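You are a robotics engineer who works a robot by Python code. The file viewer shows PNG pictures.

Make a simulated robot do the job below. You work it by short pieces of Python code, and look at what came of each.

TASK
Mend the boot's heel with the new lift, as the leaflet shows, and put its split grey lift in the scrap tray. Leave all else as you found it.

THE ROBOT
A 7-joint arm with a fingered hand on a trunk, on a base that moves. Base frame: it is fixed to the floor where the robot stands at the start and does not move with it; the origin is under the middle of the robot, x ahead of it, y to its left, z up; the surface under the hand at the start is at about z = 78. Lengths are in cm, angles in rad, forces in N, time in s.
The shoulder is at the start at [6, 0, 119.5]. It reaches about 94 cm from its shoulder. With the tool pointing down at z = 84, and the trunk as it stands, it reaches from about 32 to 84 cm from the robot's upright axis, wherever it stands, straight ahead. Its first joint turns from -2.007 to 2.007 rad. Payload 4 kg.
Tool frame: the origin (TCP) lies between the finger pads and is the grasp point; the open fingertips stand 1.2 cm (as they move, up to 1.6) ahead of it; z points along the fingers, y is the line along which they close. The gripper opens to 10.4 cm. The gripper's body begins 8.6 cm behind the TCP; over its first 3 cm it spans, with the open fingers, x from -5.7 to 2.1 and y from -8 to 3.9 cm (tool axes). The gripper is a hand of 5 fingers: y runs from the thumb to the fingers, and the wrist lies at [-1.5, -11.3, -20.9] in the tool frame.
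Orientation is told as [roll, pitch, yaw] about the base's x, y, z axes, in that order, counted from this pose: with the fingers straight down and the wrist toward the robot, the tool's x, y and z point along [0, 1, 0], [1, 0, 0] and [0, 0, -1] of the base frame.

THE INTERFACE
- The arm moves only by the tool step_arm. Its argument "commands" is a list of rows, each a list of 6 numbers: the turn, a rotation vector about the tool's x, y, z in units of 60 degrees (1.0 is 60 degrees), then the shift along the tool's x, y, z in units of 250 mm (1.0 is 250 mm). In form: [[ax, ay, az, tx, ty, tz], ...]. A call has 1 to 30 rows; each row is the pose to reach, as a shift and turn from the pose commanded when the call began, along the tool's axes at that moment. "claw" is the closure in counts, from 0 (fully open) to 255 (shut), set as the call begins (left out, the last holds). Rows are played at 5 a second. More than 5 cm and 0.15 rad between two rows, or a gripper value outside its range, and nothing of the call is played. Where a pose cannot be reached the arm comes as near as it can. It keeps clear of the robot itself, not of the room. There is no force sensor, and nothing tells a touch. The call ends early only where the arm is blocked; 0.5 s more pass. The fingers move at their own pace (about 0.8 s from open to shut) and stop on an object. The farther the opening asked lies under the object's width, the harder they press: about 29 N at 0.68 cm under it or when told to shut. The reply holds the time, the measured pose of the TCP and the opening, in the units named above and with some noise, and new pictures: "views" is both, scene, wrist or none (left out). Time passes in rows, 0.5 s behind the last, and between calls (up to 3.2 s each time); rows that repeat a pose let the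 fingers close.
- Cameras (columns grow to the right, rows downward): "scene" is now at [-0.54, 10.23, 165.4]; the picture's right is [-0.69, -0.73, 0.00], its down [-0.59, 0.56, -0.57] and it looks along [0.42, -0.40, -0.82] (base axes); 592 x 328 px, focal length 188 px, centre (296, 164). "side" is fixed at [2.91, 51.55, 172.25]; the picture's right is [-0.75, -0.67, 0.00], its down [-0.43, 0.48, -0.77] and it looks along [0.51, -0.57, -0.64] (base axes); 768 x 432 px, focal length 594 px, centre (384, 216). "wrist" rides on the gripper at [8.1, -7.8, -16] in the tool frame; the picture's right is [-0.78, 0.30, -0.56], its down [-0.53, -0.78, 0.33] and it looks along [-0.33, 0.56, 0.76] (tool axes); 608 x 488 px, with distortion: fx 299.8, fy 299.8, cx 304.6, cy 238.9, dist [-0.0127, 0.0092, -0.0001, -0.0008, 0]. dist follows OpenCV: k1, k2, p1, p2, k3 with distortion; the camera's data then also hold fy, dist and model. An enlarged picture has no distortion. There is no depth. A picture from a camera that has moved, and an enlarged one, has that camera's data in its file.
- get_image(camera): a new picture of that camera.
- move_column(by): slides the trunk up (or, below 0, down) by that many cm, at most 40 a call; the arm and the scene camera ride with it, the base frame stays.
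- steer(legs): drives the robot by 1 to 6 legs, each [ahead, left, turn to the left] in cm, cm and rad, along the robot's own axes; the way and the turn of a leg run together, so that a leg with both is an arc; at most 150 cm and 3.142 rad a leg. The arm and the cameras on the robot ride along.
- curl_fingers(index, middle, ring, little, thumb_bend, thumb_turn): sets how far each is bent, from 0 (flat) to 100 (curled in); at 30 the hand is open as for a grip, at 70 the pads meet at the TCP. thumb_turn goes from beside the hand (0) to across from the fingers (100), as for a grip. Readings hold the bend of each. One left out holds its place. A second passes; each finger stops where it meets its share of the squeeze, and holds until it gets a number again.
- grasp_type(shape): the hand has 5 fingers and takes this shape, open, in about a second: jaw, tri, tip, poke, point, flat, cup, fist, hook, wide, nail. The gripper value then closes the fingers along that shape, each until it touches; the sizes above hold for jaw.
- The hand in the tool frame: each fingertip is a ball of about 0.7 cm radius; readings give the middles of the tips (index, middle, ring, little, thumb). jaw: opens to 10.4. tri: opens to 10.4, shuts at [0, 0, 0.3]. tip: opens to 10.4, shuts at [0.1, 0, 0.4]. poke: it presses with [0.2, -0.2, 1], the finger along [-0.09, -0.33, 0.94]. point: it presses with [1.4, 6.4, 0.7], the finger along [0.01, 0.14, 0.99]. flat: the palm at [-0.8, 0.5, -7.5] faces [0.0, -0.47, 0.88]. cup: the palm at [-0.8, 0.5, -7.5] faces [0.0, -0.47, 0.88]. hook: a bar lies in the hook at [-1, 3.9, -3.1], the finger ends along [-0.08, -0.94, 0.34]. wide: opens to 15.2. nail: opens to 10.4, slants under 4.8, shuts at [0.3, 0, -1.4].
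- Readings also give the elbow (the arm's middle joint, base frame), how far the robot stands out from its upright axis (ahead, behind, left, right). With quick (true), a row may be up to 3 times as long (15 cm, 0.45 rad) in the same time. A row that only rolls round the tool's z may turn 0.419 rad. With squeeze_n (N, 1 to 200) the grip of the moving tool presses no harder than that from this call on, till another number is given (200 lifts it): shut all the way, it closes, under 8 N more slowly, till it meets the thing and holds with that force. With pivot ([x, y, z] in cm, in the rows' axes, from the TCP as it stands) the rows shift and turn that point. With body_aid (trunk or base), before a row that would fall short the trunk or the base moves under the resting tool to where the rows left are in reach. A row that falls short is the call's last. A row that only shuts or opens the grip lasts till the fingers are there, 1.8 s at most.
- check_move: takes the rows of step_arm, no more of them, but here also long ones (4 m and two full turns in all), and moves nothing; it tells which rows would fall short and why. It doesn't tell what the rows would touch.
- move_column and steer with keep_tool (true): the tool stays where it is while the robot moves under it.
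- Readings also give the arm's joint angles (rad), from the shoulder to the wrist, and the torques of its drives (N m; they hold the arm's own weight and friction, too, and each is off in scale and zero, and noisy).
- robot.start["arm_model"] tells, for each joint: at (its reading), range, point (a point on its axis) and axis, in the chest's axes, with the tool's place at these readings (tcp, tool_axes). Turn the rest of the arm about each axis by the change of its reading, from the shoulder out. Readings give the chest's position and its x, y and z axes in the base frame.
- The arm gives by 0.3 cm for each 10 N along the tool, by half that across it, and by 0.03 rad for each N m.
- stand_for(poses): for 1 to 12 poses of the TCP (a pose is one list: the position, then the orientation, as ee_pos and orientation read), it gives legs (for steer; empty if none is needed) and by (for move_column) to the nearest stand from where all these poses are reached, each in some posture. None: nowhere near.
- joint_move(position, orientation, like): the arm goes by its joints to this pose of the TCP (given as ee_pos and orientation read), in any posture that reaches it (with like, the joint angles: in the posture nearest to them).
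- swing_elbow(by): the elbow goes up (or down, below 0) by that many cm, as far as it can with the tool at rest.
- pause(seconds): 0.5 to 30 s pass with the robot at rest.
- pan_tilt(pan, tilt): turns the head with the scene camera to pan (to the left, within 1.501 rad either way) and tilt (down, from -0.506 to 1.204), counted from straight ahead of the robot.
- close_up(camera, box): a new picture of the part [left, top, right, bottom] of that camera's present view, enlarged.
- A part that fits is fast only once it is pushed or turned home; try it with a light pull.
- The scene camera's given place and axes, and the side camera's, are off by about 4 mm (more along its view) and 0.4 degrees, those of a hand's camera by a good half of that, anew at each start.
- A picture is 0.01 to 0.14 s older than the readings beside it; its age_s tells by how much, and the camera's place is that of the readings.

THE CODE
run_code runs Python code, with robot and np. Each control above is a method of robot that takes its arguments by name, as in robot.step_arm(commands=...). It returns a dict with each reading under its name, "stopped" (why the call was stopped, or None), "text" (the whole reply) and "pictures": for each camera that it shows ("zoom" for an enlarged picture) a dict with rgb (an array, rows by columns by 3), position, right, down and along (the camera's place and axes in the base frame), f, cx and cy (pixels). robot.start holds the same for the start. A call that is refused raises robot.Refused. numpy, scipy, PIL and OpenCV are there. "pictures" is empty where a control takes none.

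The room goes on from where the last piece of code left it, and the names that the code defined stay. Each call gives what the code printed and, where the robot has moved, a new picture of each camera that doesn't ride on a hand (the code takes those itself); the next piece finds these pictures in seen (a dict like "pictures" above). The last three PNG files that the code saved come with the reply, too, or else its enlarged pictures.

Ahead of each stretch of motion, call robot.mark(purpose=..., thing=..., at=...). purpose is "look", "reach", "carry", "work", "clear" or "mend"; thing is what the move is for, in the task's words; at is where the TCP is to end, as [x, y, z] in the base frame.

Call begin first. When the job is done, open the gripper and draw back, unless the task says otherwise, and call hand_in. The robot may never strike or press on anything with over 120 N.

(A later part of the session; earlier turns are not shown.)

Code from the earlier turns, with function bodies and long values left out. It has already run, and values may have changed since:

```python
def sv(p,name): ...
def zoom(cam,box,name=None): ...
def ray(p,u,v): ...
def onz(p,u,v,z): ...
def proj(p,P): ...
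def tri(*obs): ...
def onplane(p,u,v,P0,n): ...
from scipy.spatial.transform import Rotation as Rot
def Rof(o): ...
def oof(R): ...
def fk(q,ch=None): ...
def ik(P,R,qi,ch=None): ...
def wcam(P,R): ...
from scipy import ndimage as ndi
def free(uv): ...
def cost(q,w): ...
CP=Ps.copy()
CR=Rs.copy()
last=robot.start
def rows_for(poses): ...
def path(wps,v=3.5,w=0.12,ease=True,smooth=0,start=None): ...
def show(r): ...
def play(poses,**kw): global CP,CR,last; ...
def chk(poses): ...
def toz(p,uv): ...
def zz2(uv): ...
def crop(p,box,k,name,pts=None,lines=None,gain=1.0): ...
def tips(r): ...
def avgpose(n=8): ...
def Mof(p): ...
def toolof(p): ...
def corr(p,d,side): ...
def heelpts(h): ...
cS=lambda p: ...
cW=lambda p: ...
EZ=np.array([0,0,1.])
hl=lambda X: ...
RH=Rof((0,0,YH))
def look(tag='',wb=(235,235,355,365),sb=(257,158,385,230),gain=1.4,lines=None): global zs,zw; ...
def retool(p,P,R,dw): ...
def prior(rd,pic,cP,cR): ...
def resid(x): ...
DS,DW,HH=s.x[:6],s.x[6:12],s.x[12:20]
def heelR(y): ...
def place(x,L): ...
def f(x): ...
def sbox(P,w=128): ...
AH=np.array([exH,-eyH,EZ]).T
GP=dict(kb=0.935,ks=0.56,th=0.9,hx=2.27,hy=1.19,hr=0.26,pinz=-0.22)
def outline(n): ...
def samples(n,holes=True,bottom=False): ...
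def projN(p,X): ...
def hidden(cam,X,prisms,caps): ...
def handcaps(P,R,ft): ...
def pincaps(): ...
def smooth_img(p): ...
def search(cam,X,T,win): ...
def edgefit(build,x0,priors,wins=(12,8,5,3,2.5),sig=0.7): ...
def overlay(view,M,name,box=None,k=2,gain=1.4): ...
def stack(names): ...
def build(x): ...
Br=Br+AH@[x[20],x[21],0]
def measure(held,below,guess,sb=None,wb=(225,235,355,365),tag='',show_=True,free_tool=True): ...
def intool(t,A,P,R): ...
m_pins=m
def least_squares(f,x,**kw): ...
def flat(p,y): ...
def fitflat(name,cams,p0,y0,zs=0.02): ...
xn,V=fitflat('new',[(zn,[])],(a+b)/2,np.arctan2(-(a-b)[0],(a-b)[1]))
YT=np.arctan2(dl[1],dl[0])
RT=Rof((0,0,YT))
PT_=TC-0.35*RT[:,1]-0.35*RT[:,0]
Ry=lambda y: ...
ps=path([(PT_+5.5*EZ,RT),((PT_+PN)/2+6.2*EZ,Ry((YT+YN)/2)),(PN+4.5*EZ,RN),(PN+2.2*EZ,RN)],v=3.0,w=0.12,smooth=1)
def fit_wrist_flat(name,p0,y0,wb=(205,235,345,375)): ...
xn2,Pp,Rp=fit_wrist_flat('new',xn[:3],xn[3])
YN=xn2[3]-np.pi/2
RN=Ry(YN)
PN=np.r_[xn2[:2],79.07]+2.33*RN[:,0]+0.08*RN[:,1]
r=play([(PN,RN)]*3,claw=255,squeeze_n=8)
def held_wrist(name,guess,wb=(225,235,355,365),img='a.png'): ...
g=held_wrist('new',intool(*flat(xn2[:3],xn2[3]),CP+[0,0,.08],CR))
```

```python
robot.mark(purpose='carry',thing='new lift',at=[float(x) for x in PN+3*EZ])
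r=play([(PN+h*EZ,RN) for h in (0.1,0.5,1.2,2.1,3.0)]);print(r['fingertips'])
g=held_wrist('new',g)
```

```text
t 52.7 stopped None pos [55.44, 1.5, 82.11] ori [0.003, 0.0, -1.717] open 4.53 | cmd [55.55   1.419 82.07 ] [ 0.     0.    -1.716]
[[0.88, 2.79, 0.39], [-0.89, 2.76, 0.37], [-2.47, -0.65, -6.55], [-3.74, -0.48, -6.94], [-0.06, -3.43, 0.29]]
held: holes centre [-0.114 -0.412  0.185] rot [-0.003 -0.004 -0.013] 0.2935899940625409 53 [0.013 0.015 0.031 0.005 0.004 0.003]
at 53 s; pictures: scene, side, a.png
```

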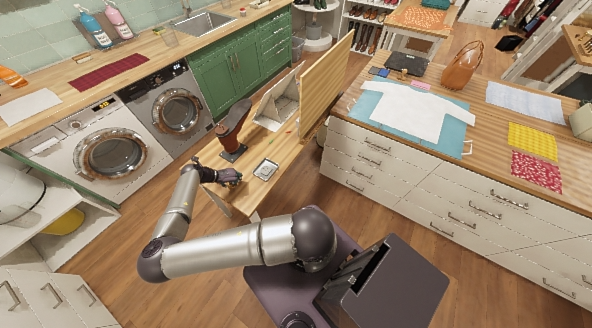

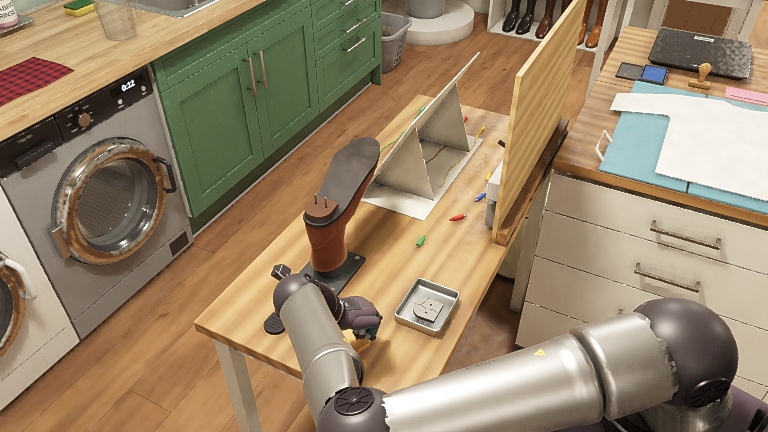

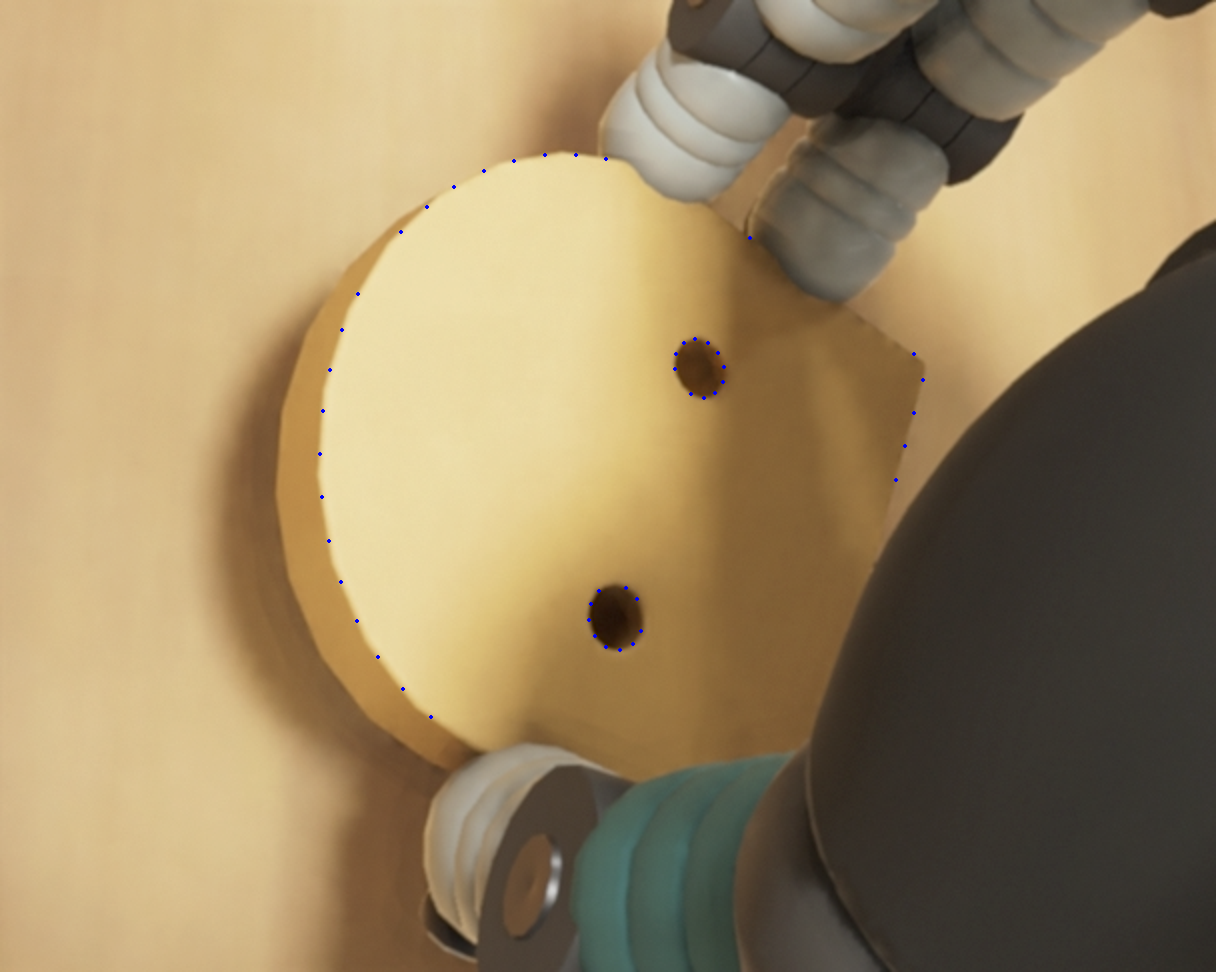

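```python
cwp=retool(m_pins['raw'],m_pins['P'],m_pins['R'],DW)
for a,b in [((817,287),(407,391)),((736,545),(593,453))]:
    X,e=tri((cwp,a[0]/2-.5,a[1]/2-.5),(m_pins['sd'],220+b[0]/3-.5,20+b[1]/3-.5));print('pin',(X-Br)@AH,e)
AIM=np.array([0.025,0.03,0])
def toolfor(t,A,ztop):
    R=AH@A.T;return Br+AH@(AIM+[0,0,ztop])-R@t,R
PA,RA=toolfor(*g,GP['pinz']+0.6+0.9);print(PA,oof(RA))
ps=path([(np.array([57.5,0.3,93.]),Ry(-1.1)),(np.array([64.5,-4.0,102.8]),Ry(-0.35)),(PA+1.8*EZ,RA)],v=3.2,w=0.13,smooth=1)
ps+=[(PA+h*EZ,RA) for h in (1.0,0.35,0)]
print([p.round(1) for p,_ in ps]);rr=chk(ps)
if 'every row is in reach' in rr['text']:
    robot.mark(purpose='carry',thing='new lift',at=[float(x) for x in PA])
    r=play(ps);print(r['fingertips'],r['joint torques'])
    m=measure('new',['brown'],g)
```

```text
pin [ 2.283 -1.184 -0.334] [0.0162862028437987, 0.016286202843811257]
pin [ 2.265  1.212 -0.346] [0.01366015349696044, 0.01366015349696324]
[ 74.875  -9.598 102.179] [0.004 0.003 0.237]
[array([55.7,  1.3, 83. ]), array([56. ,  1.2, 84.6]), array([56.4,  1. , 86.6]), array([56.7,  0.7, 88.7]), array([57.1,  0.5, 90.8]), array([57.7,  0.2, 92.8]), array([58.6, -0.4, 94.6]), array([59.7, -1.1, 96.1]), array([60.9, -1.8, 97.7]), array([62. , -2.5, 99.3]), array([ 63.1,  -3.1, 100.9]), array([ 64.4,  -3.9, 102.2]), array([ 66.2,  -4.9, 102.9]), array([ 68.3,  -6. , 103.2]), array([ 70.4,  -7.2, 103.5]), array([ 72.4,  -8.3, 103.7]), array([ 73.9,  -9.1, 103.9]), array([ 74.9,  -9.6, 104. ]), array([ 74.9,  -9.6, 103.2]), array([ 74.9,  -9.6, 102.5]), array([ 74.9,  -9.6, 102.2])]
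every row is in reach
fingertips at the last pose, as now bent (base frame): [[77.3, -8.1, 101.8], [77.8, -9.8, 101.8], [74.9, -12.2, 108.7], [75.2, -13.3, 109.2], [71.4, -10.4, 101.9]]
t 57.4 stopped None pos [74.97, -9.67, 102.32] ori [0.007, -0.002, 0.235] open 4.54 | cmd [ 74.875  -9.598 102.179] [0.004 0.003 0.237]
[[0.88, 2.79, 0.39], [-0.89, 2.76, 0.37], [-2.46, -0.41, -6.6], [-3.67, -0.51, -7.11], [-0.06, -3.43, 0.29]] [1.04, -13.99, -1.17, -7.36, 0.41, -0.47, 0.0]
rms 0.39 n 180 tool [ 74.987  -9.64  102.241] [0.004 0.002 0.235] tool-cmd [ 0.113 -0.042  0.062]
 in tool: holes centre [-0.07  -0.426  0.196] | vs pins: top [ 0.001 -0.056  1.272] bottom [ 0.004 -0.05   0.372] tilt/yaw [ 0.006 -0.003  0.007] sd [0.01  0.011 0.023 0.003 0.003 0.003]
at 57 s; pictures: scene, side, a.png, b.png
```

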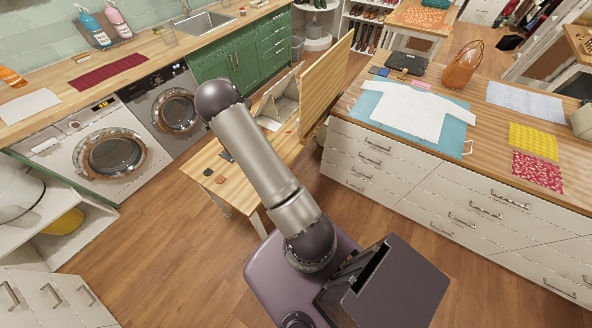

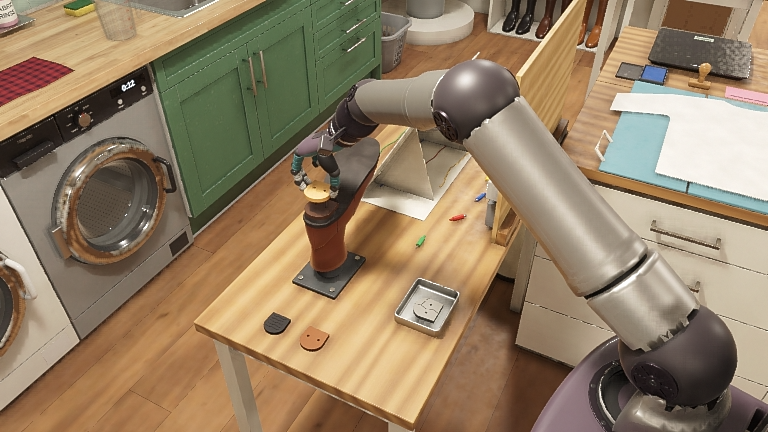

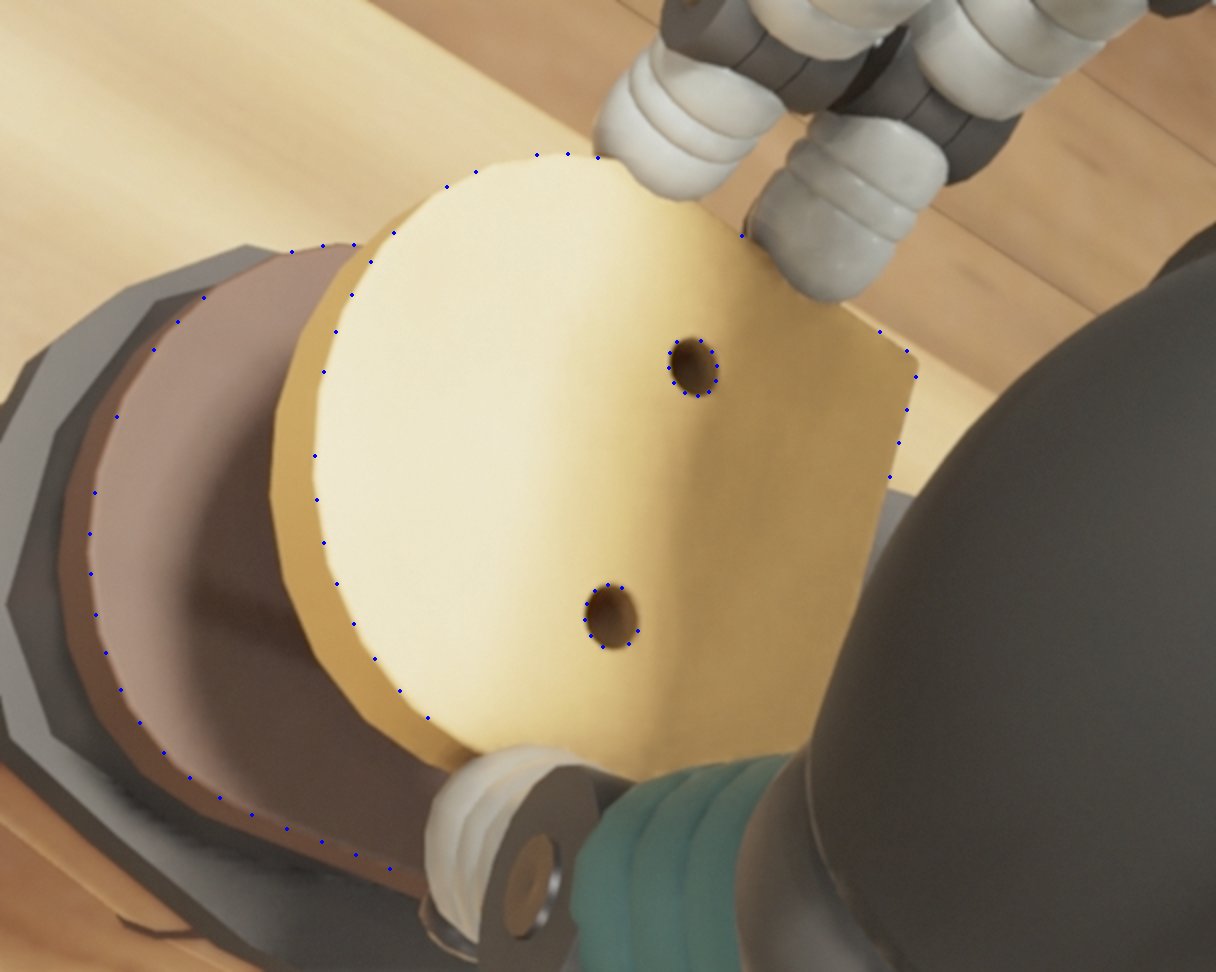

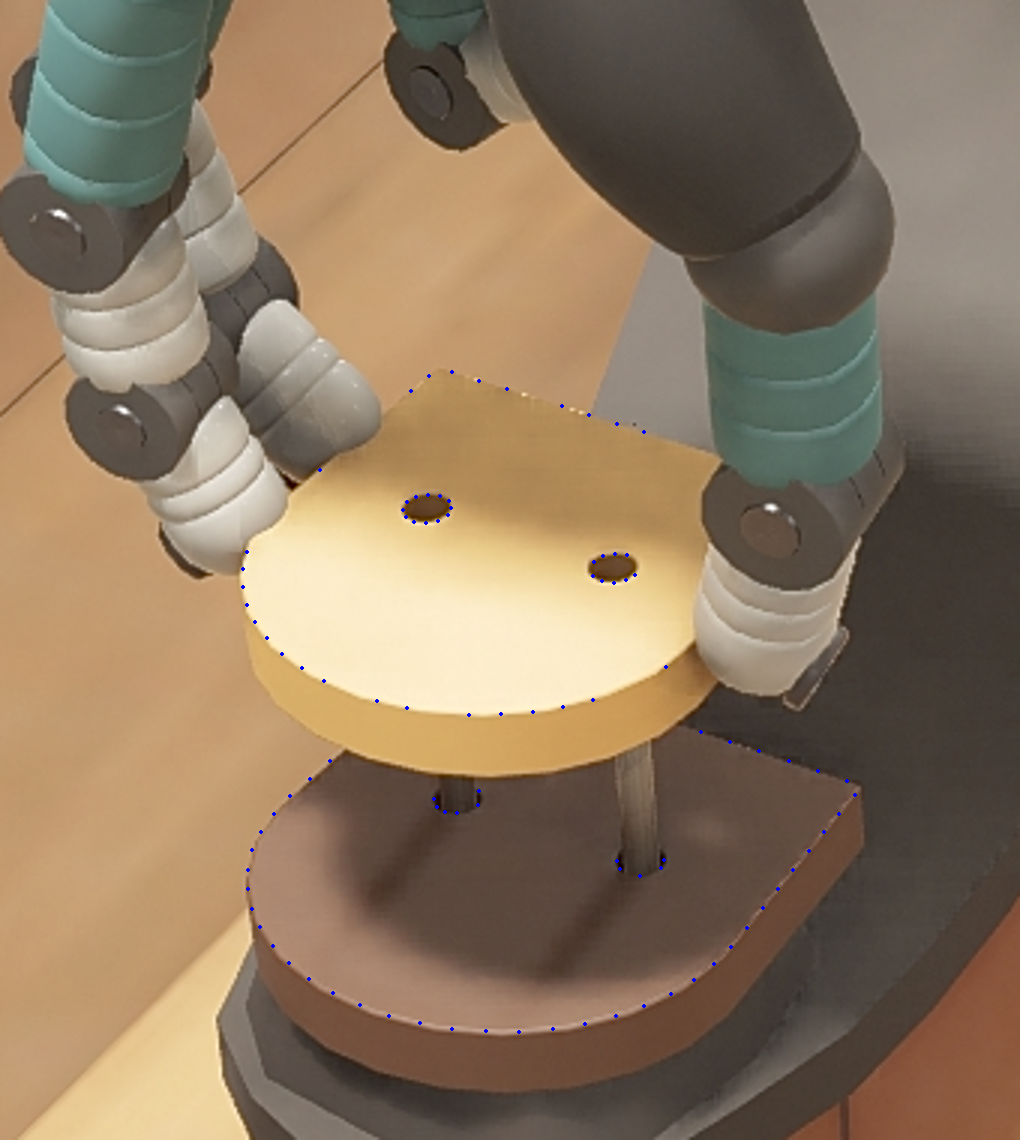

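```python
AIM=np.array([0.01,0.025,0]);GP['pinz']=-0.31
def corrected(m,ztop):
    """commanded pose that puts the measured piece on the pin axis with its top at ztop"""
    dR=AH@m['Aw'].T;c=m['c'];tgt=Br+AH@(AIM+[GP['hx'],0,ztop])
    Pn=tgt+dR@(m['P']-c);return Pn+(m['cmd'][0]-m['P']),dR@m['cmd'][1]
P,R=corrected(m,-0.1);print(P,oof(R))
robot.mark(purpose='work',thing='new lift onto the heel pins',at=[float(x) for x in P])
r=play([(P+h*EZ,R) for h in (1.15,0.85,0.6,0.4,0.2,0)]);print(r['fingertips'],r['joint torques'])
m=measure('new',['brown'],(m['t'],m['A']))
```

```text
[ 74.794  -9.611 100.81 ] [ 0.001 -0.003  0.23 ]
t 59.0 stopped None pos [74.73, -9.68, 100.86] ori [0.001, -0.005, 0.234] open 4.54 | cmd [ 74.794  -9.611 100.81 ] [ 0.001 -0.003  0.23 ]
[[0.88, 2.79, 0.39], [-0.89, 2.76, 0.37], [-2.46, -0.41, -6.6], [-3.67, -0.51, -7.11], [-0.06, -3.43, 0.29]] [-0.5, -14.14, -0.79, -7.0, 0.41, -0.12, 0.1]
rms 0.40 n 162 tool [ 74.918  -9.638 100.798] [-0.    -0.002  0.233] tool-cmd [ 0.123 -0.026 -0.011]
 in tool: holes centre [-0.087 -0.416  0.203] | vs pins: top [ 0.003  0.002 -0.18 ] bottom [-0.016  0.004 -1.079] tilt/yaw [0.002 0.021 0.004] sd [0.01  0.011 0.023 0.003 0.003 0.003]
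at 59 s; pictures: scene, side, a.png, b.png
```

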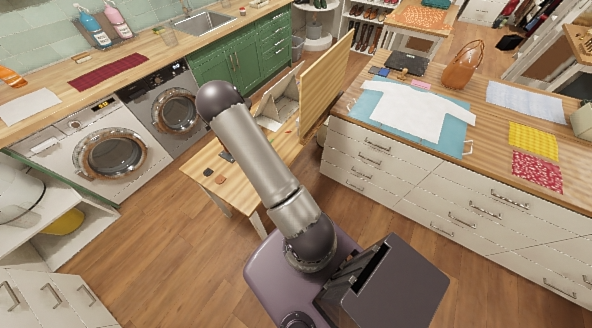

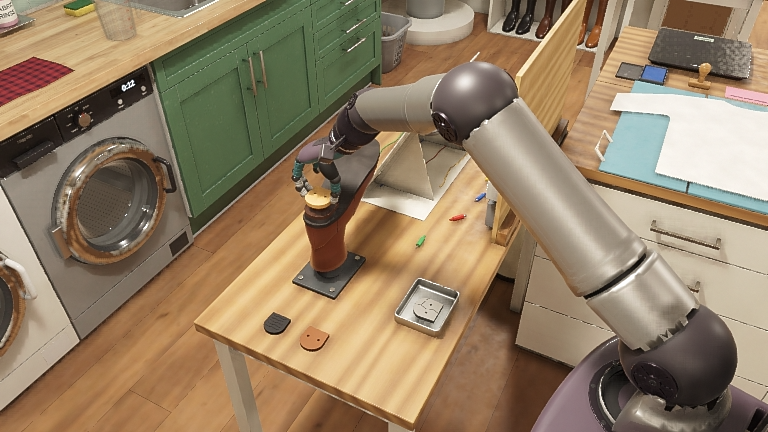

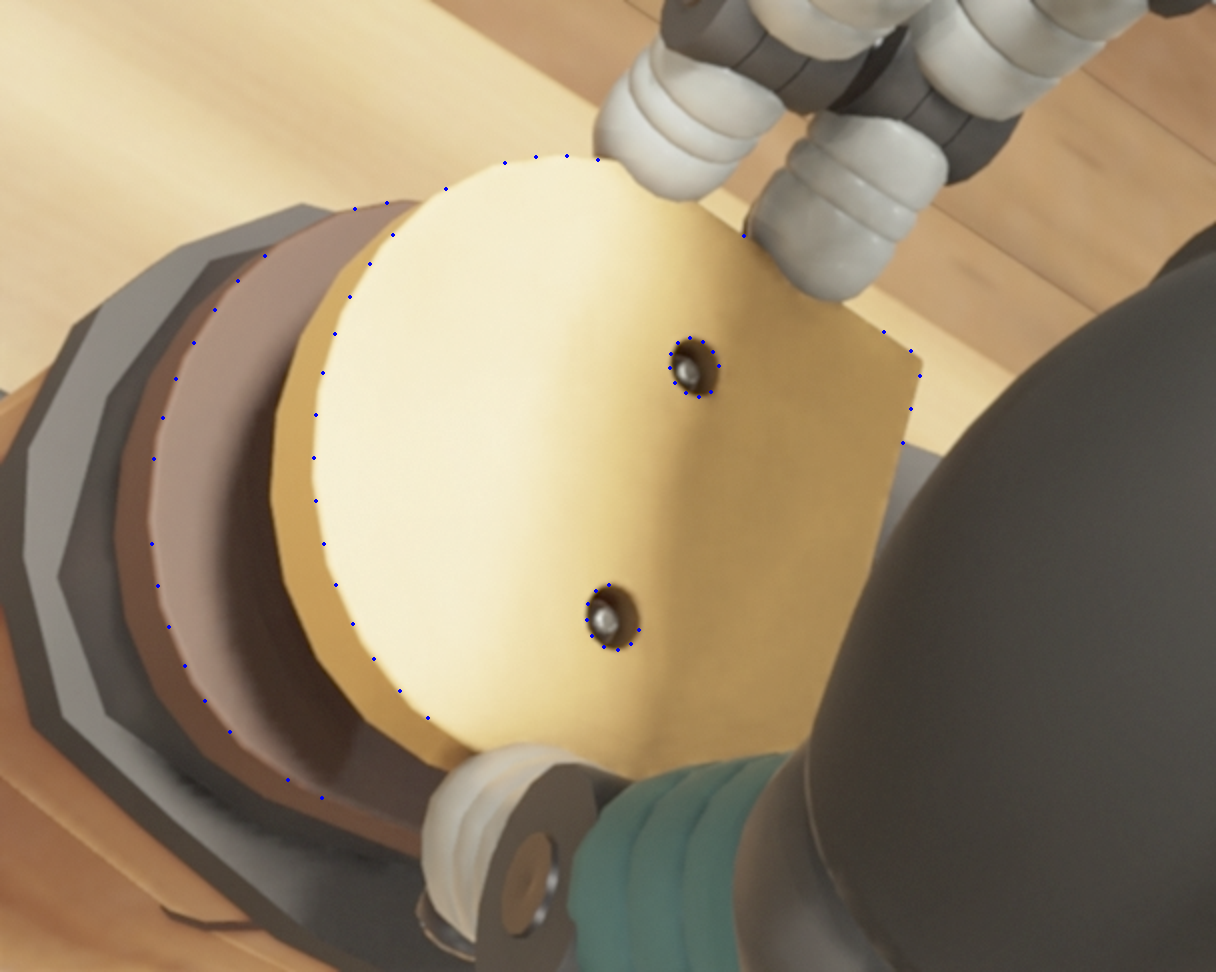

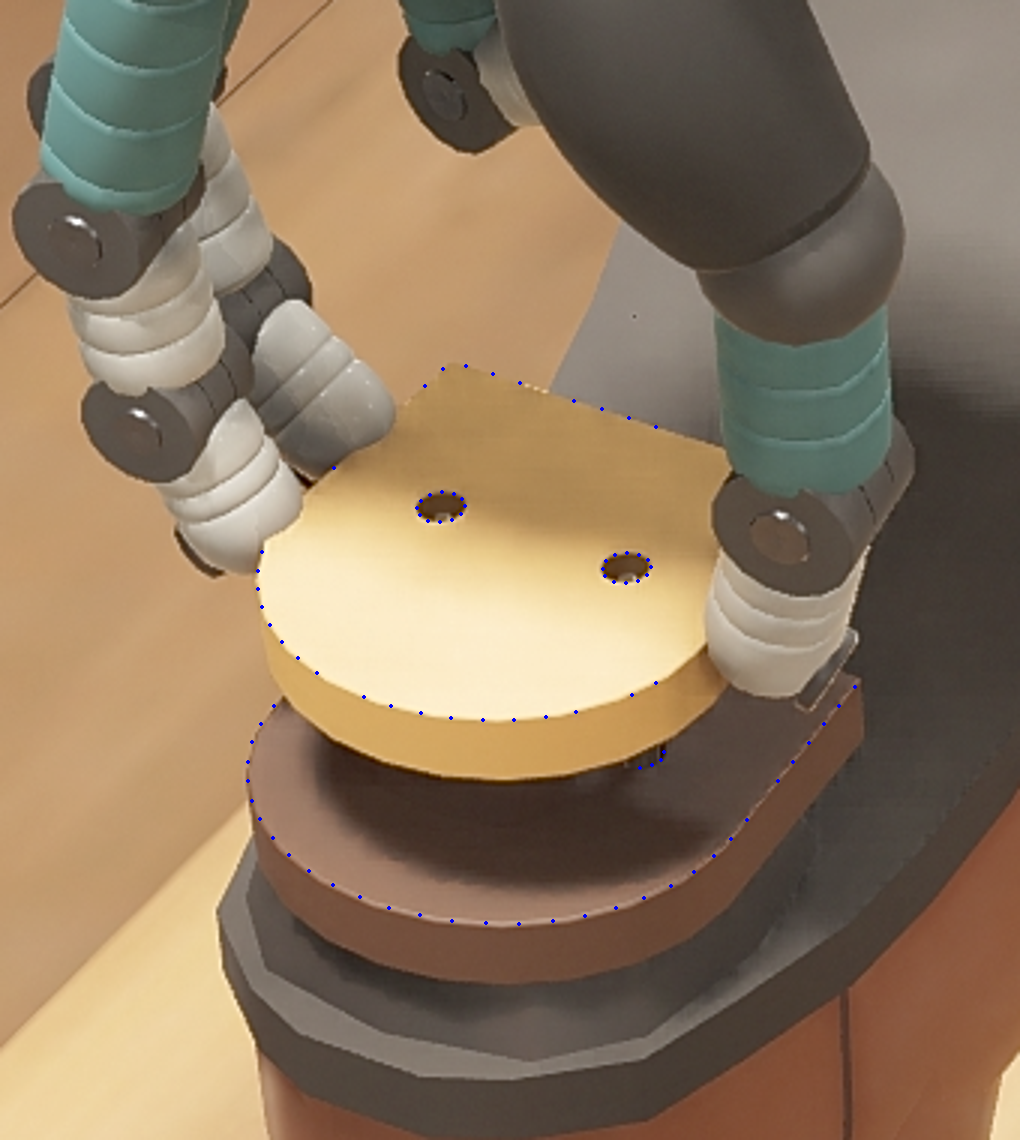

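```python
P=CP.copy()+AH@[0.0,0.01,0];P[2]=CP[2]-(1.87-0.18)-0.3
robot.mark(purpose='work',thing='new lift onto the heel pins',at=[float(x) for x in P])
r=play([(P+h*EZ,CR) for h in (1.6,1.2,0.8,0.5,0.3,0.15,0)]);print(r['fingertips'],r['joint torques'])
m=measure('new',['brown'],(m['t'],m['A']))
```

```text
t 60.5 stopped None pos [74.82, -9.64, 99.06] ori [0.001, -0.007, 0.234] open 4.54 | cmd [74.784 -9.614 98.82 ] [ 0.001 -0.003  0.23 ]
[[0.88, 2.79, 0.39], [-0.89, 2.76, 0.37], [-2.46, -0.41, -6.6], [-3.67, -0.51, -7.11], [-0.06, -3.43, 0.29]] [0.66, -13.23, -1.31, -5.53, 0.15, -0.09, -0.02]
rms 0.34 n 133 tool [74.904 -9.681 99.023] [-0.    -0.005  0.233] tool-cmd [ 0.12  -0.067  0.203]
 in tool: holes centre [-0.05  -0.427  0.141] | vs pins: top [ 0.002  0.035 -1.895] bottom [-0.003  0.036 -2.795] tilt/yaw [ 0.001  0.005 -0.004] sd [0.009 0.011 0.022 0.003 0.003 0.003]
at 61 s; pictures: scene, side, a.png, b.png
```

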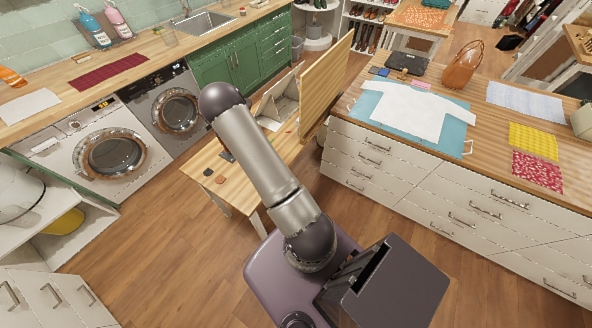

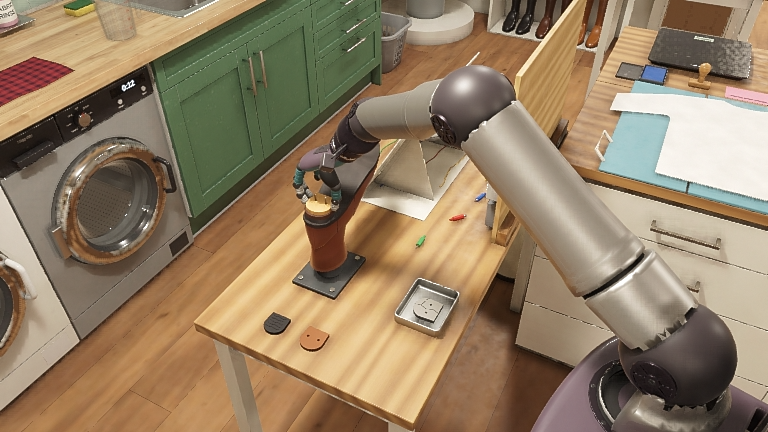

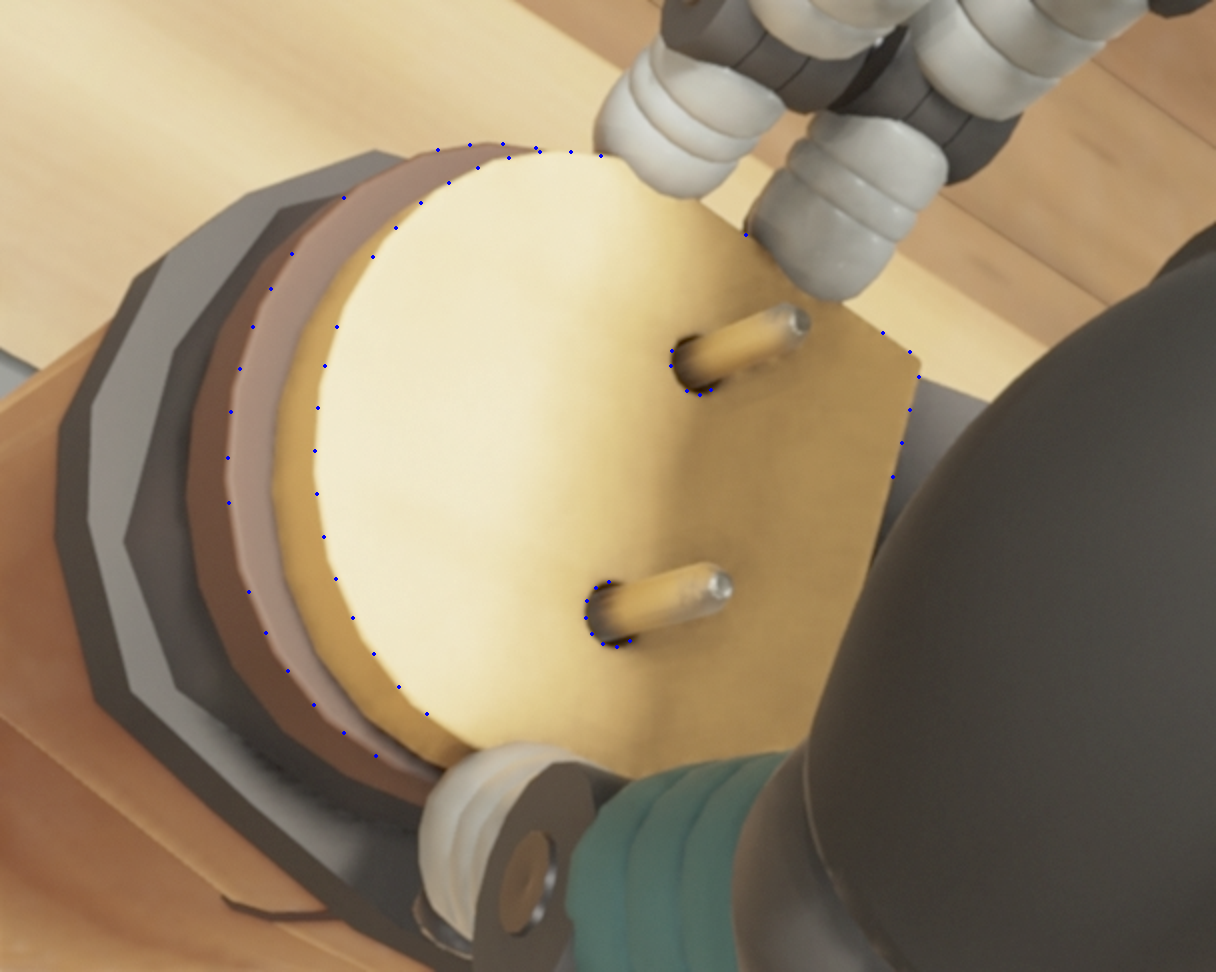

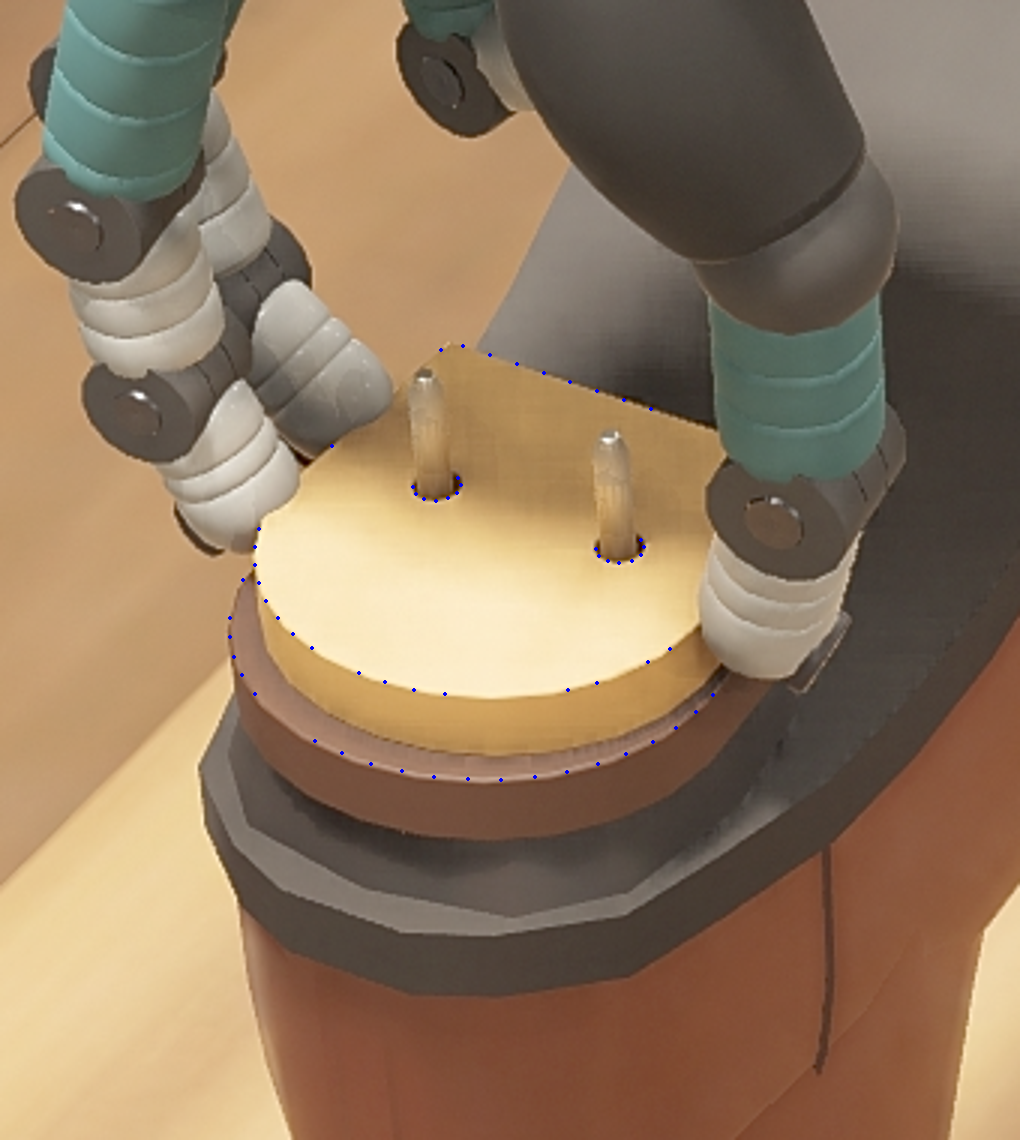

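```python
P_seat=CP.copy();R_seat=CR.copy()
P=CP+0.42*EZ
robot.mark(purpose='work',thing='new lift (light pull)',at=[float(x) for x in P])
r=play([(CP+0.22*EZ,CR),(P,CR)]);print(r['fingertips'],r['joint torques'])
m=measure('new',['brown'],(m['t'],m['A']),show_=False)
```

```text
t 61.4 stopped None pos [74.86, -9.69, 99.09] ori [0.001, -0.005, 0.234] open 4.54 | cmd [74.784 -9.614 99.24 ] [ 0.001 -0.003  0.23 ]
[[0.88, 2.79, 0.39], [-0.89, 2.76, 0.37], [-2.46, -0.41, -6.6], [-3.67, -0.51, -7.11], [-0.06, -3.43, 0.29]] [-0.26, -14.89, -1.53, -6.91, 0.27, -0.08, 0.04]
rms 0.35 n 133 tool [74.897 -9.676 99.084] [-0.    -0.004  0.233] tool-cmd [ 0.113 -0.063 -0.156]
 in tool: holes centre [-0.062 -0.414  0.2  ] | vs pins: top [-0.004  0.028 -1.892] bottom [-0.008  0.027 -2.792] tilt/yaw [-0.     0.004 -0.002] sd [0.009 0.011 0.021 0.003 0.003 0.003]
at 61 s; pictures: scene, side, 148_zoom.png, 149_zoom.png
```

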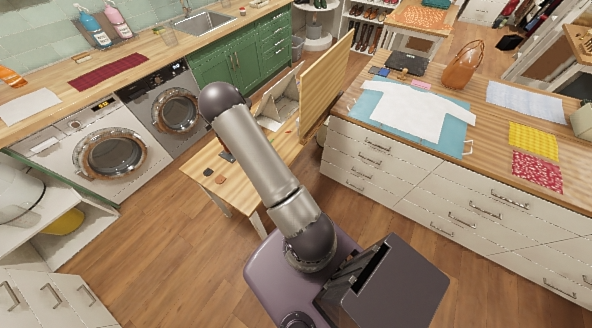

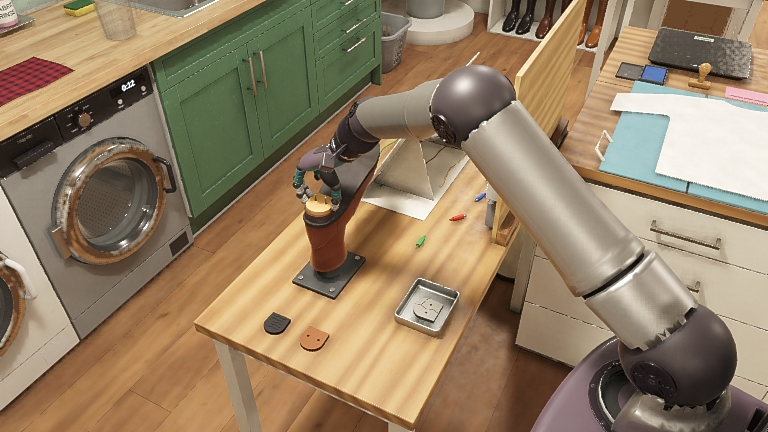

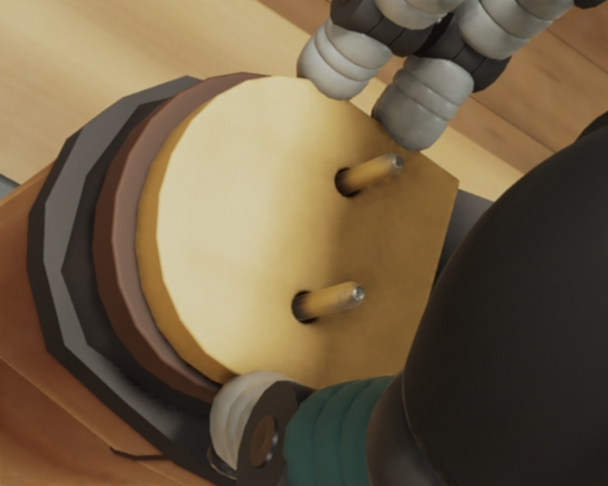

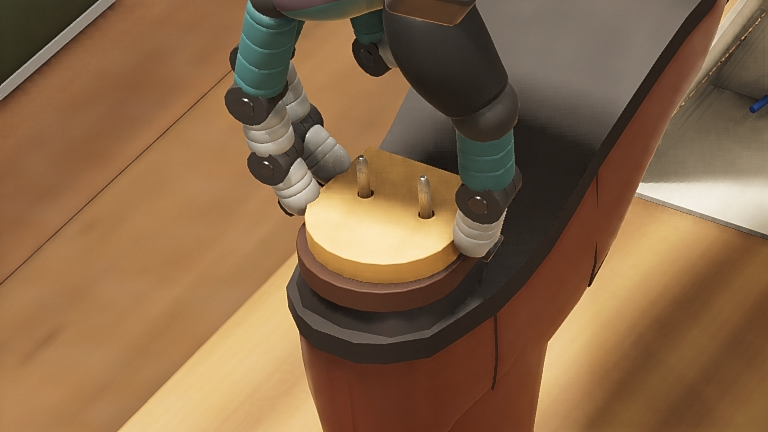

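```python
P=CP+0.17*EZ
robot.mark(purpose='work',thing='new lift (light pull)',at=[float(x) for x in P])
r=play([(P,CR)]);print(r['fingertips'],r['joint torques'])
m=measure('new',['brown'],(m['t'],m['A']),show_=False)
```

```text
t 61.8 stopped None pos [74.76, -9.67, 99.39] ori [0.001, -0.005, 0.234] open 4.55 | cmd [74.784 -9.614 99.41 ] [ 0.001 -0.003  0.23 ]
[[0.88, 2.79, 0.39], [-0.89, 2.76, 0.37], [-2.46, -0.41, -6.6], [-3.67, -0.51, -7.11], [-0.06, -3.43, 0.29]] [-0.61, -14.92, -1.5, -6.94, 0.17, 0.01, 0.08]
rms 0.37 n 131 tool [74.894 -9.674 99.284] [-0.001 -0.003  0.232] tool-cmd [ 0.11  -0.06  -0.126]
 in tool: holes centre [-0.069 -0.407  0.213] | vs pins: top [-0.008  0.023 -1.705] bottom [-0.011  0.022 -2.605] tilt/yaw [-0.002  0.004 -0.001] sd [0.009 0.011 0.022 0.003 0.003 0.003]
at 62 s; pictures: scene, side, 152_zoom.png, 153_zoom.png
```

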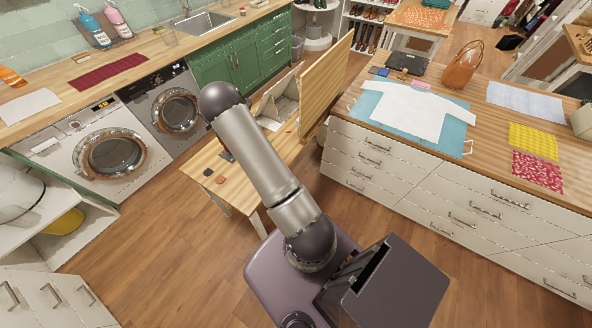

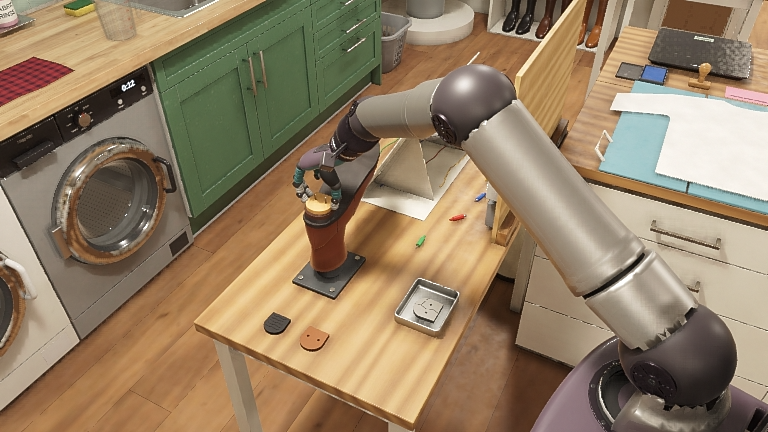

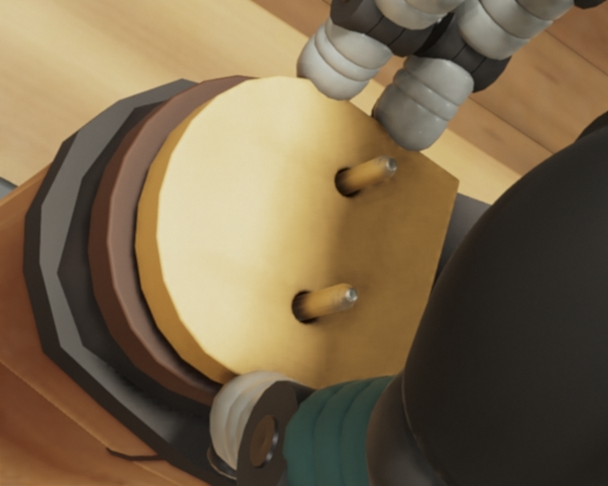

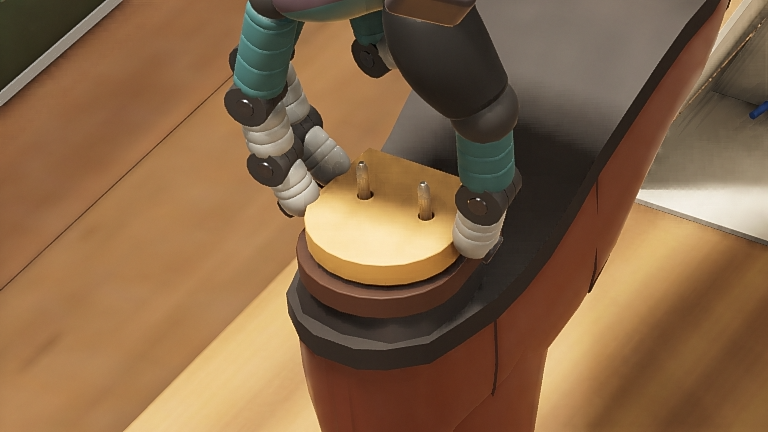

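```python
P=CP.copy();P[2]=99.08-0.85
robot.mark(purpose='work',thing='new lift (press home)',at=[float(x) for x in P])
r=play([(P+h*EZ,CR) for h in (0.9,0.6,0.3,0.1,0,0)],squeeze_n=18);print(r['fingertips'],r['joint torques'])
m=measure('new',['brown'],(m['t'],m['A']))
```

```text
t 63.4 stopped None pos [74.91, -9.59, 98.82] ori [-0.003, -0.01, 0.234] open 4.35 | cmd [74.784 -9.614 98.23 ] [ 0.001 -0.003  0.23 ]
[[0.99, 2.74, 0.45], [-1.02, 2.57, 0.3], [-2.5, -0.51, -6.52], [-3.67, -0.51, -7.11], [0.0, -3.57, 0.28]] [-0.09, -9.61, -0.76, -2.6, -0.4, 0.01, -0.1]
rms 0.34 n 130 tool [74.986 -9.639 98.868] [-0.002 -0.008  0.233] tool-cmd [ 0.201 -0.025  0.638]
 in tool: holes centre [-0.091 -0.499  0.001] | vs pins: top [-0.018  0.019 -1.912] bottom [-0.023  0.02  -2.812] tilt/yaw [ 0.002  0.006 -0.011] sd [0.009 0.011 0.022 0.003 0.003 0.003]
at 63 s; pictures: scene, side, a.png, b.png
```

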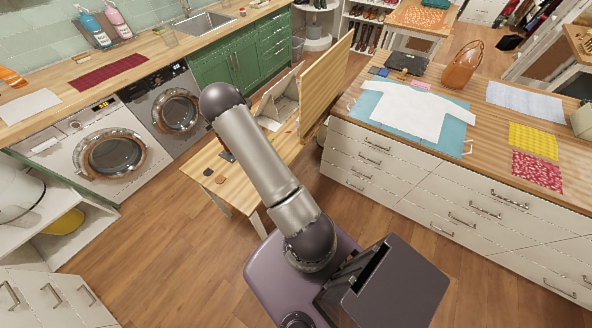

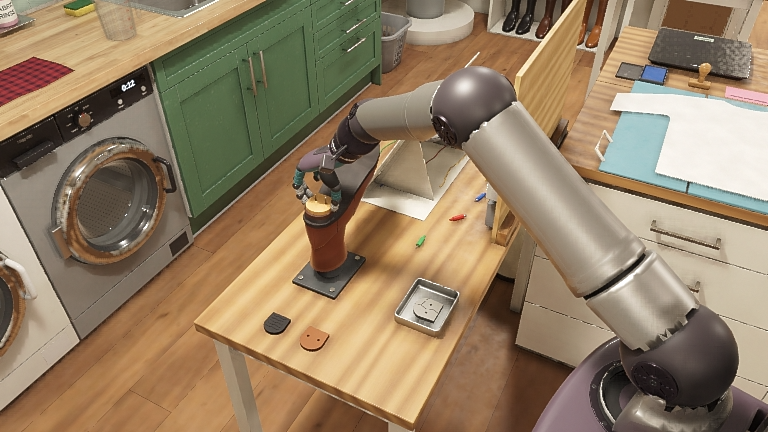

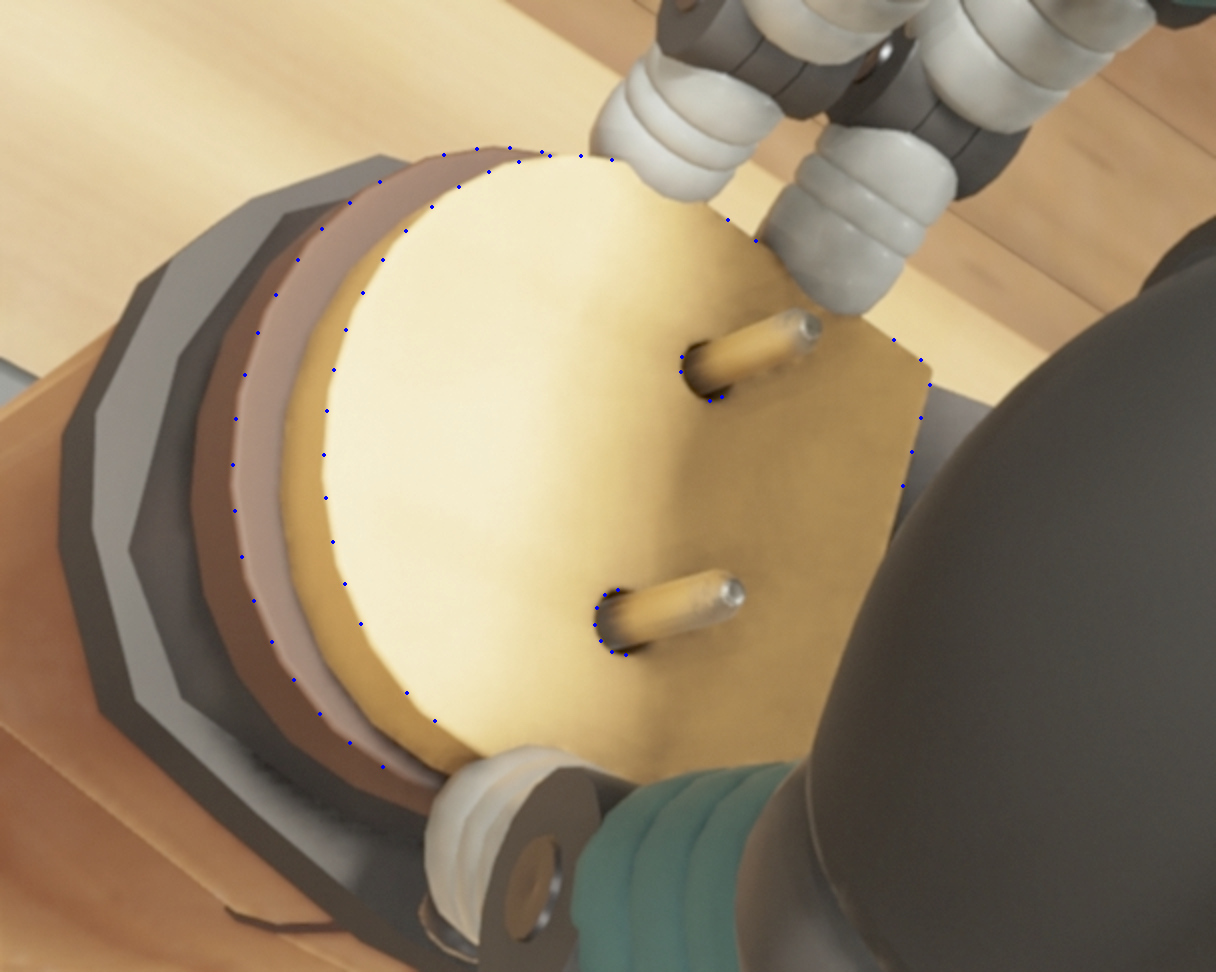

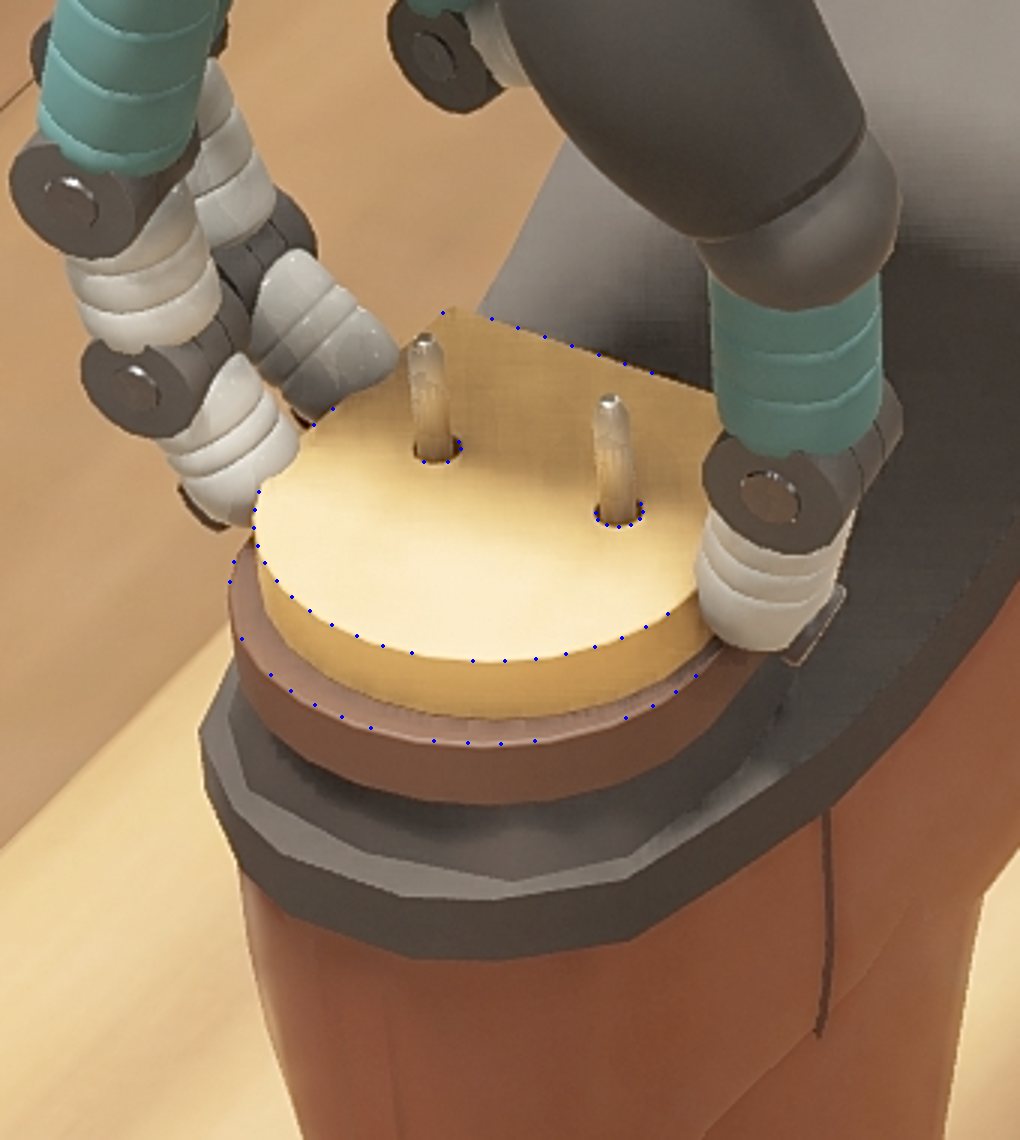

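```python
P=CP.copy();P[2]=99.45
robot.mark(purpose='work',thing='new lift (light pull)',at=[float(x) for x in P])
r=play([(P-h*EZ,CR) for h in (0.7,0.3,0)],squeeze_n=8);print(r['fingertips'],r['joint torques'])
m=measure('new',['brown'],(m['t'],m['A']),show_=False)
```

```text
t 64.3 stopped None pos [74.75, -9.73, 99.56] ori [-0.002, -0.004, 0.233] open 4.48 | cmd [74.784 -9.614 99.45 ] [ 0.001 -0.003  0.23 ]
[[0.89, 2.75, 0.44], [-1.02, 2.81, 0.36], [-2.54, -0.41, -6.57], [-3.67, -0.51, -7.11], [0.03, -3.46, 0.33]] [0.26, -14.67, -1.91, -6.28, 0.01, -0.06, 0.02]
rms 0.36 n 122 tool [74.893 -9.698 99.489] [-0.001 -0.003  0.232] tool-cmd [ 0.108 -0.084  0.039]
 in tool: holes centre [-0.091 -0.401  0.195] | vs pins: top [-0.053  0.025 -1.481] bottom [-0.064  0.027 -2.381] tilt/yaw [ 0.002  0.012 -0.013] sd [0.009 0.011 0.023 0.003 0.003 0.003]
at 64 s; pictures: scene, side, 160_zoom.png, 161_zoom.png
```

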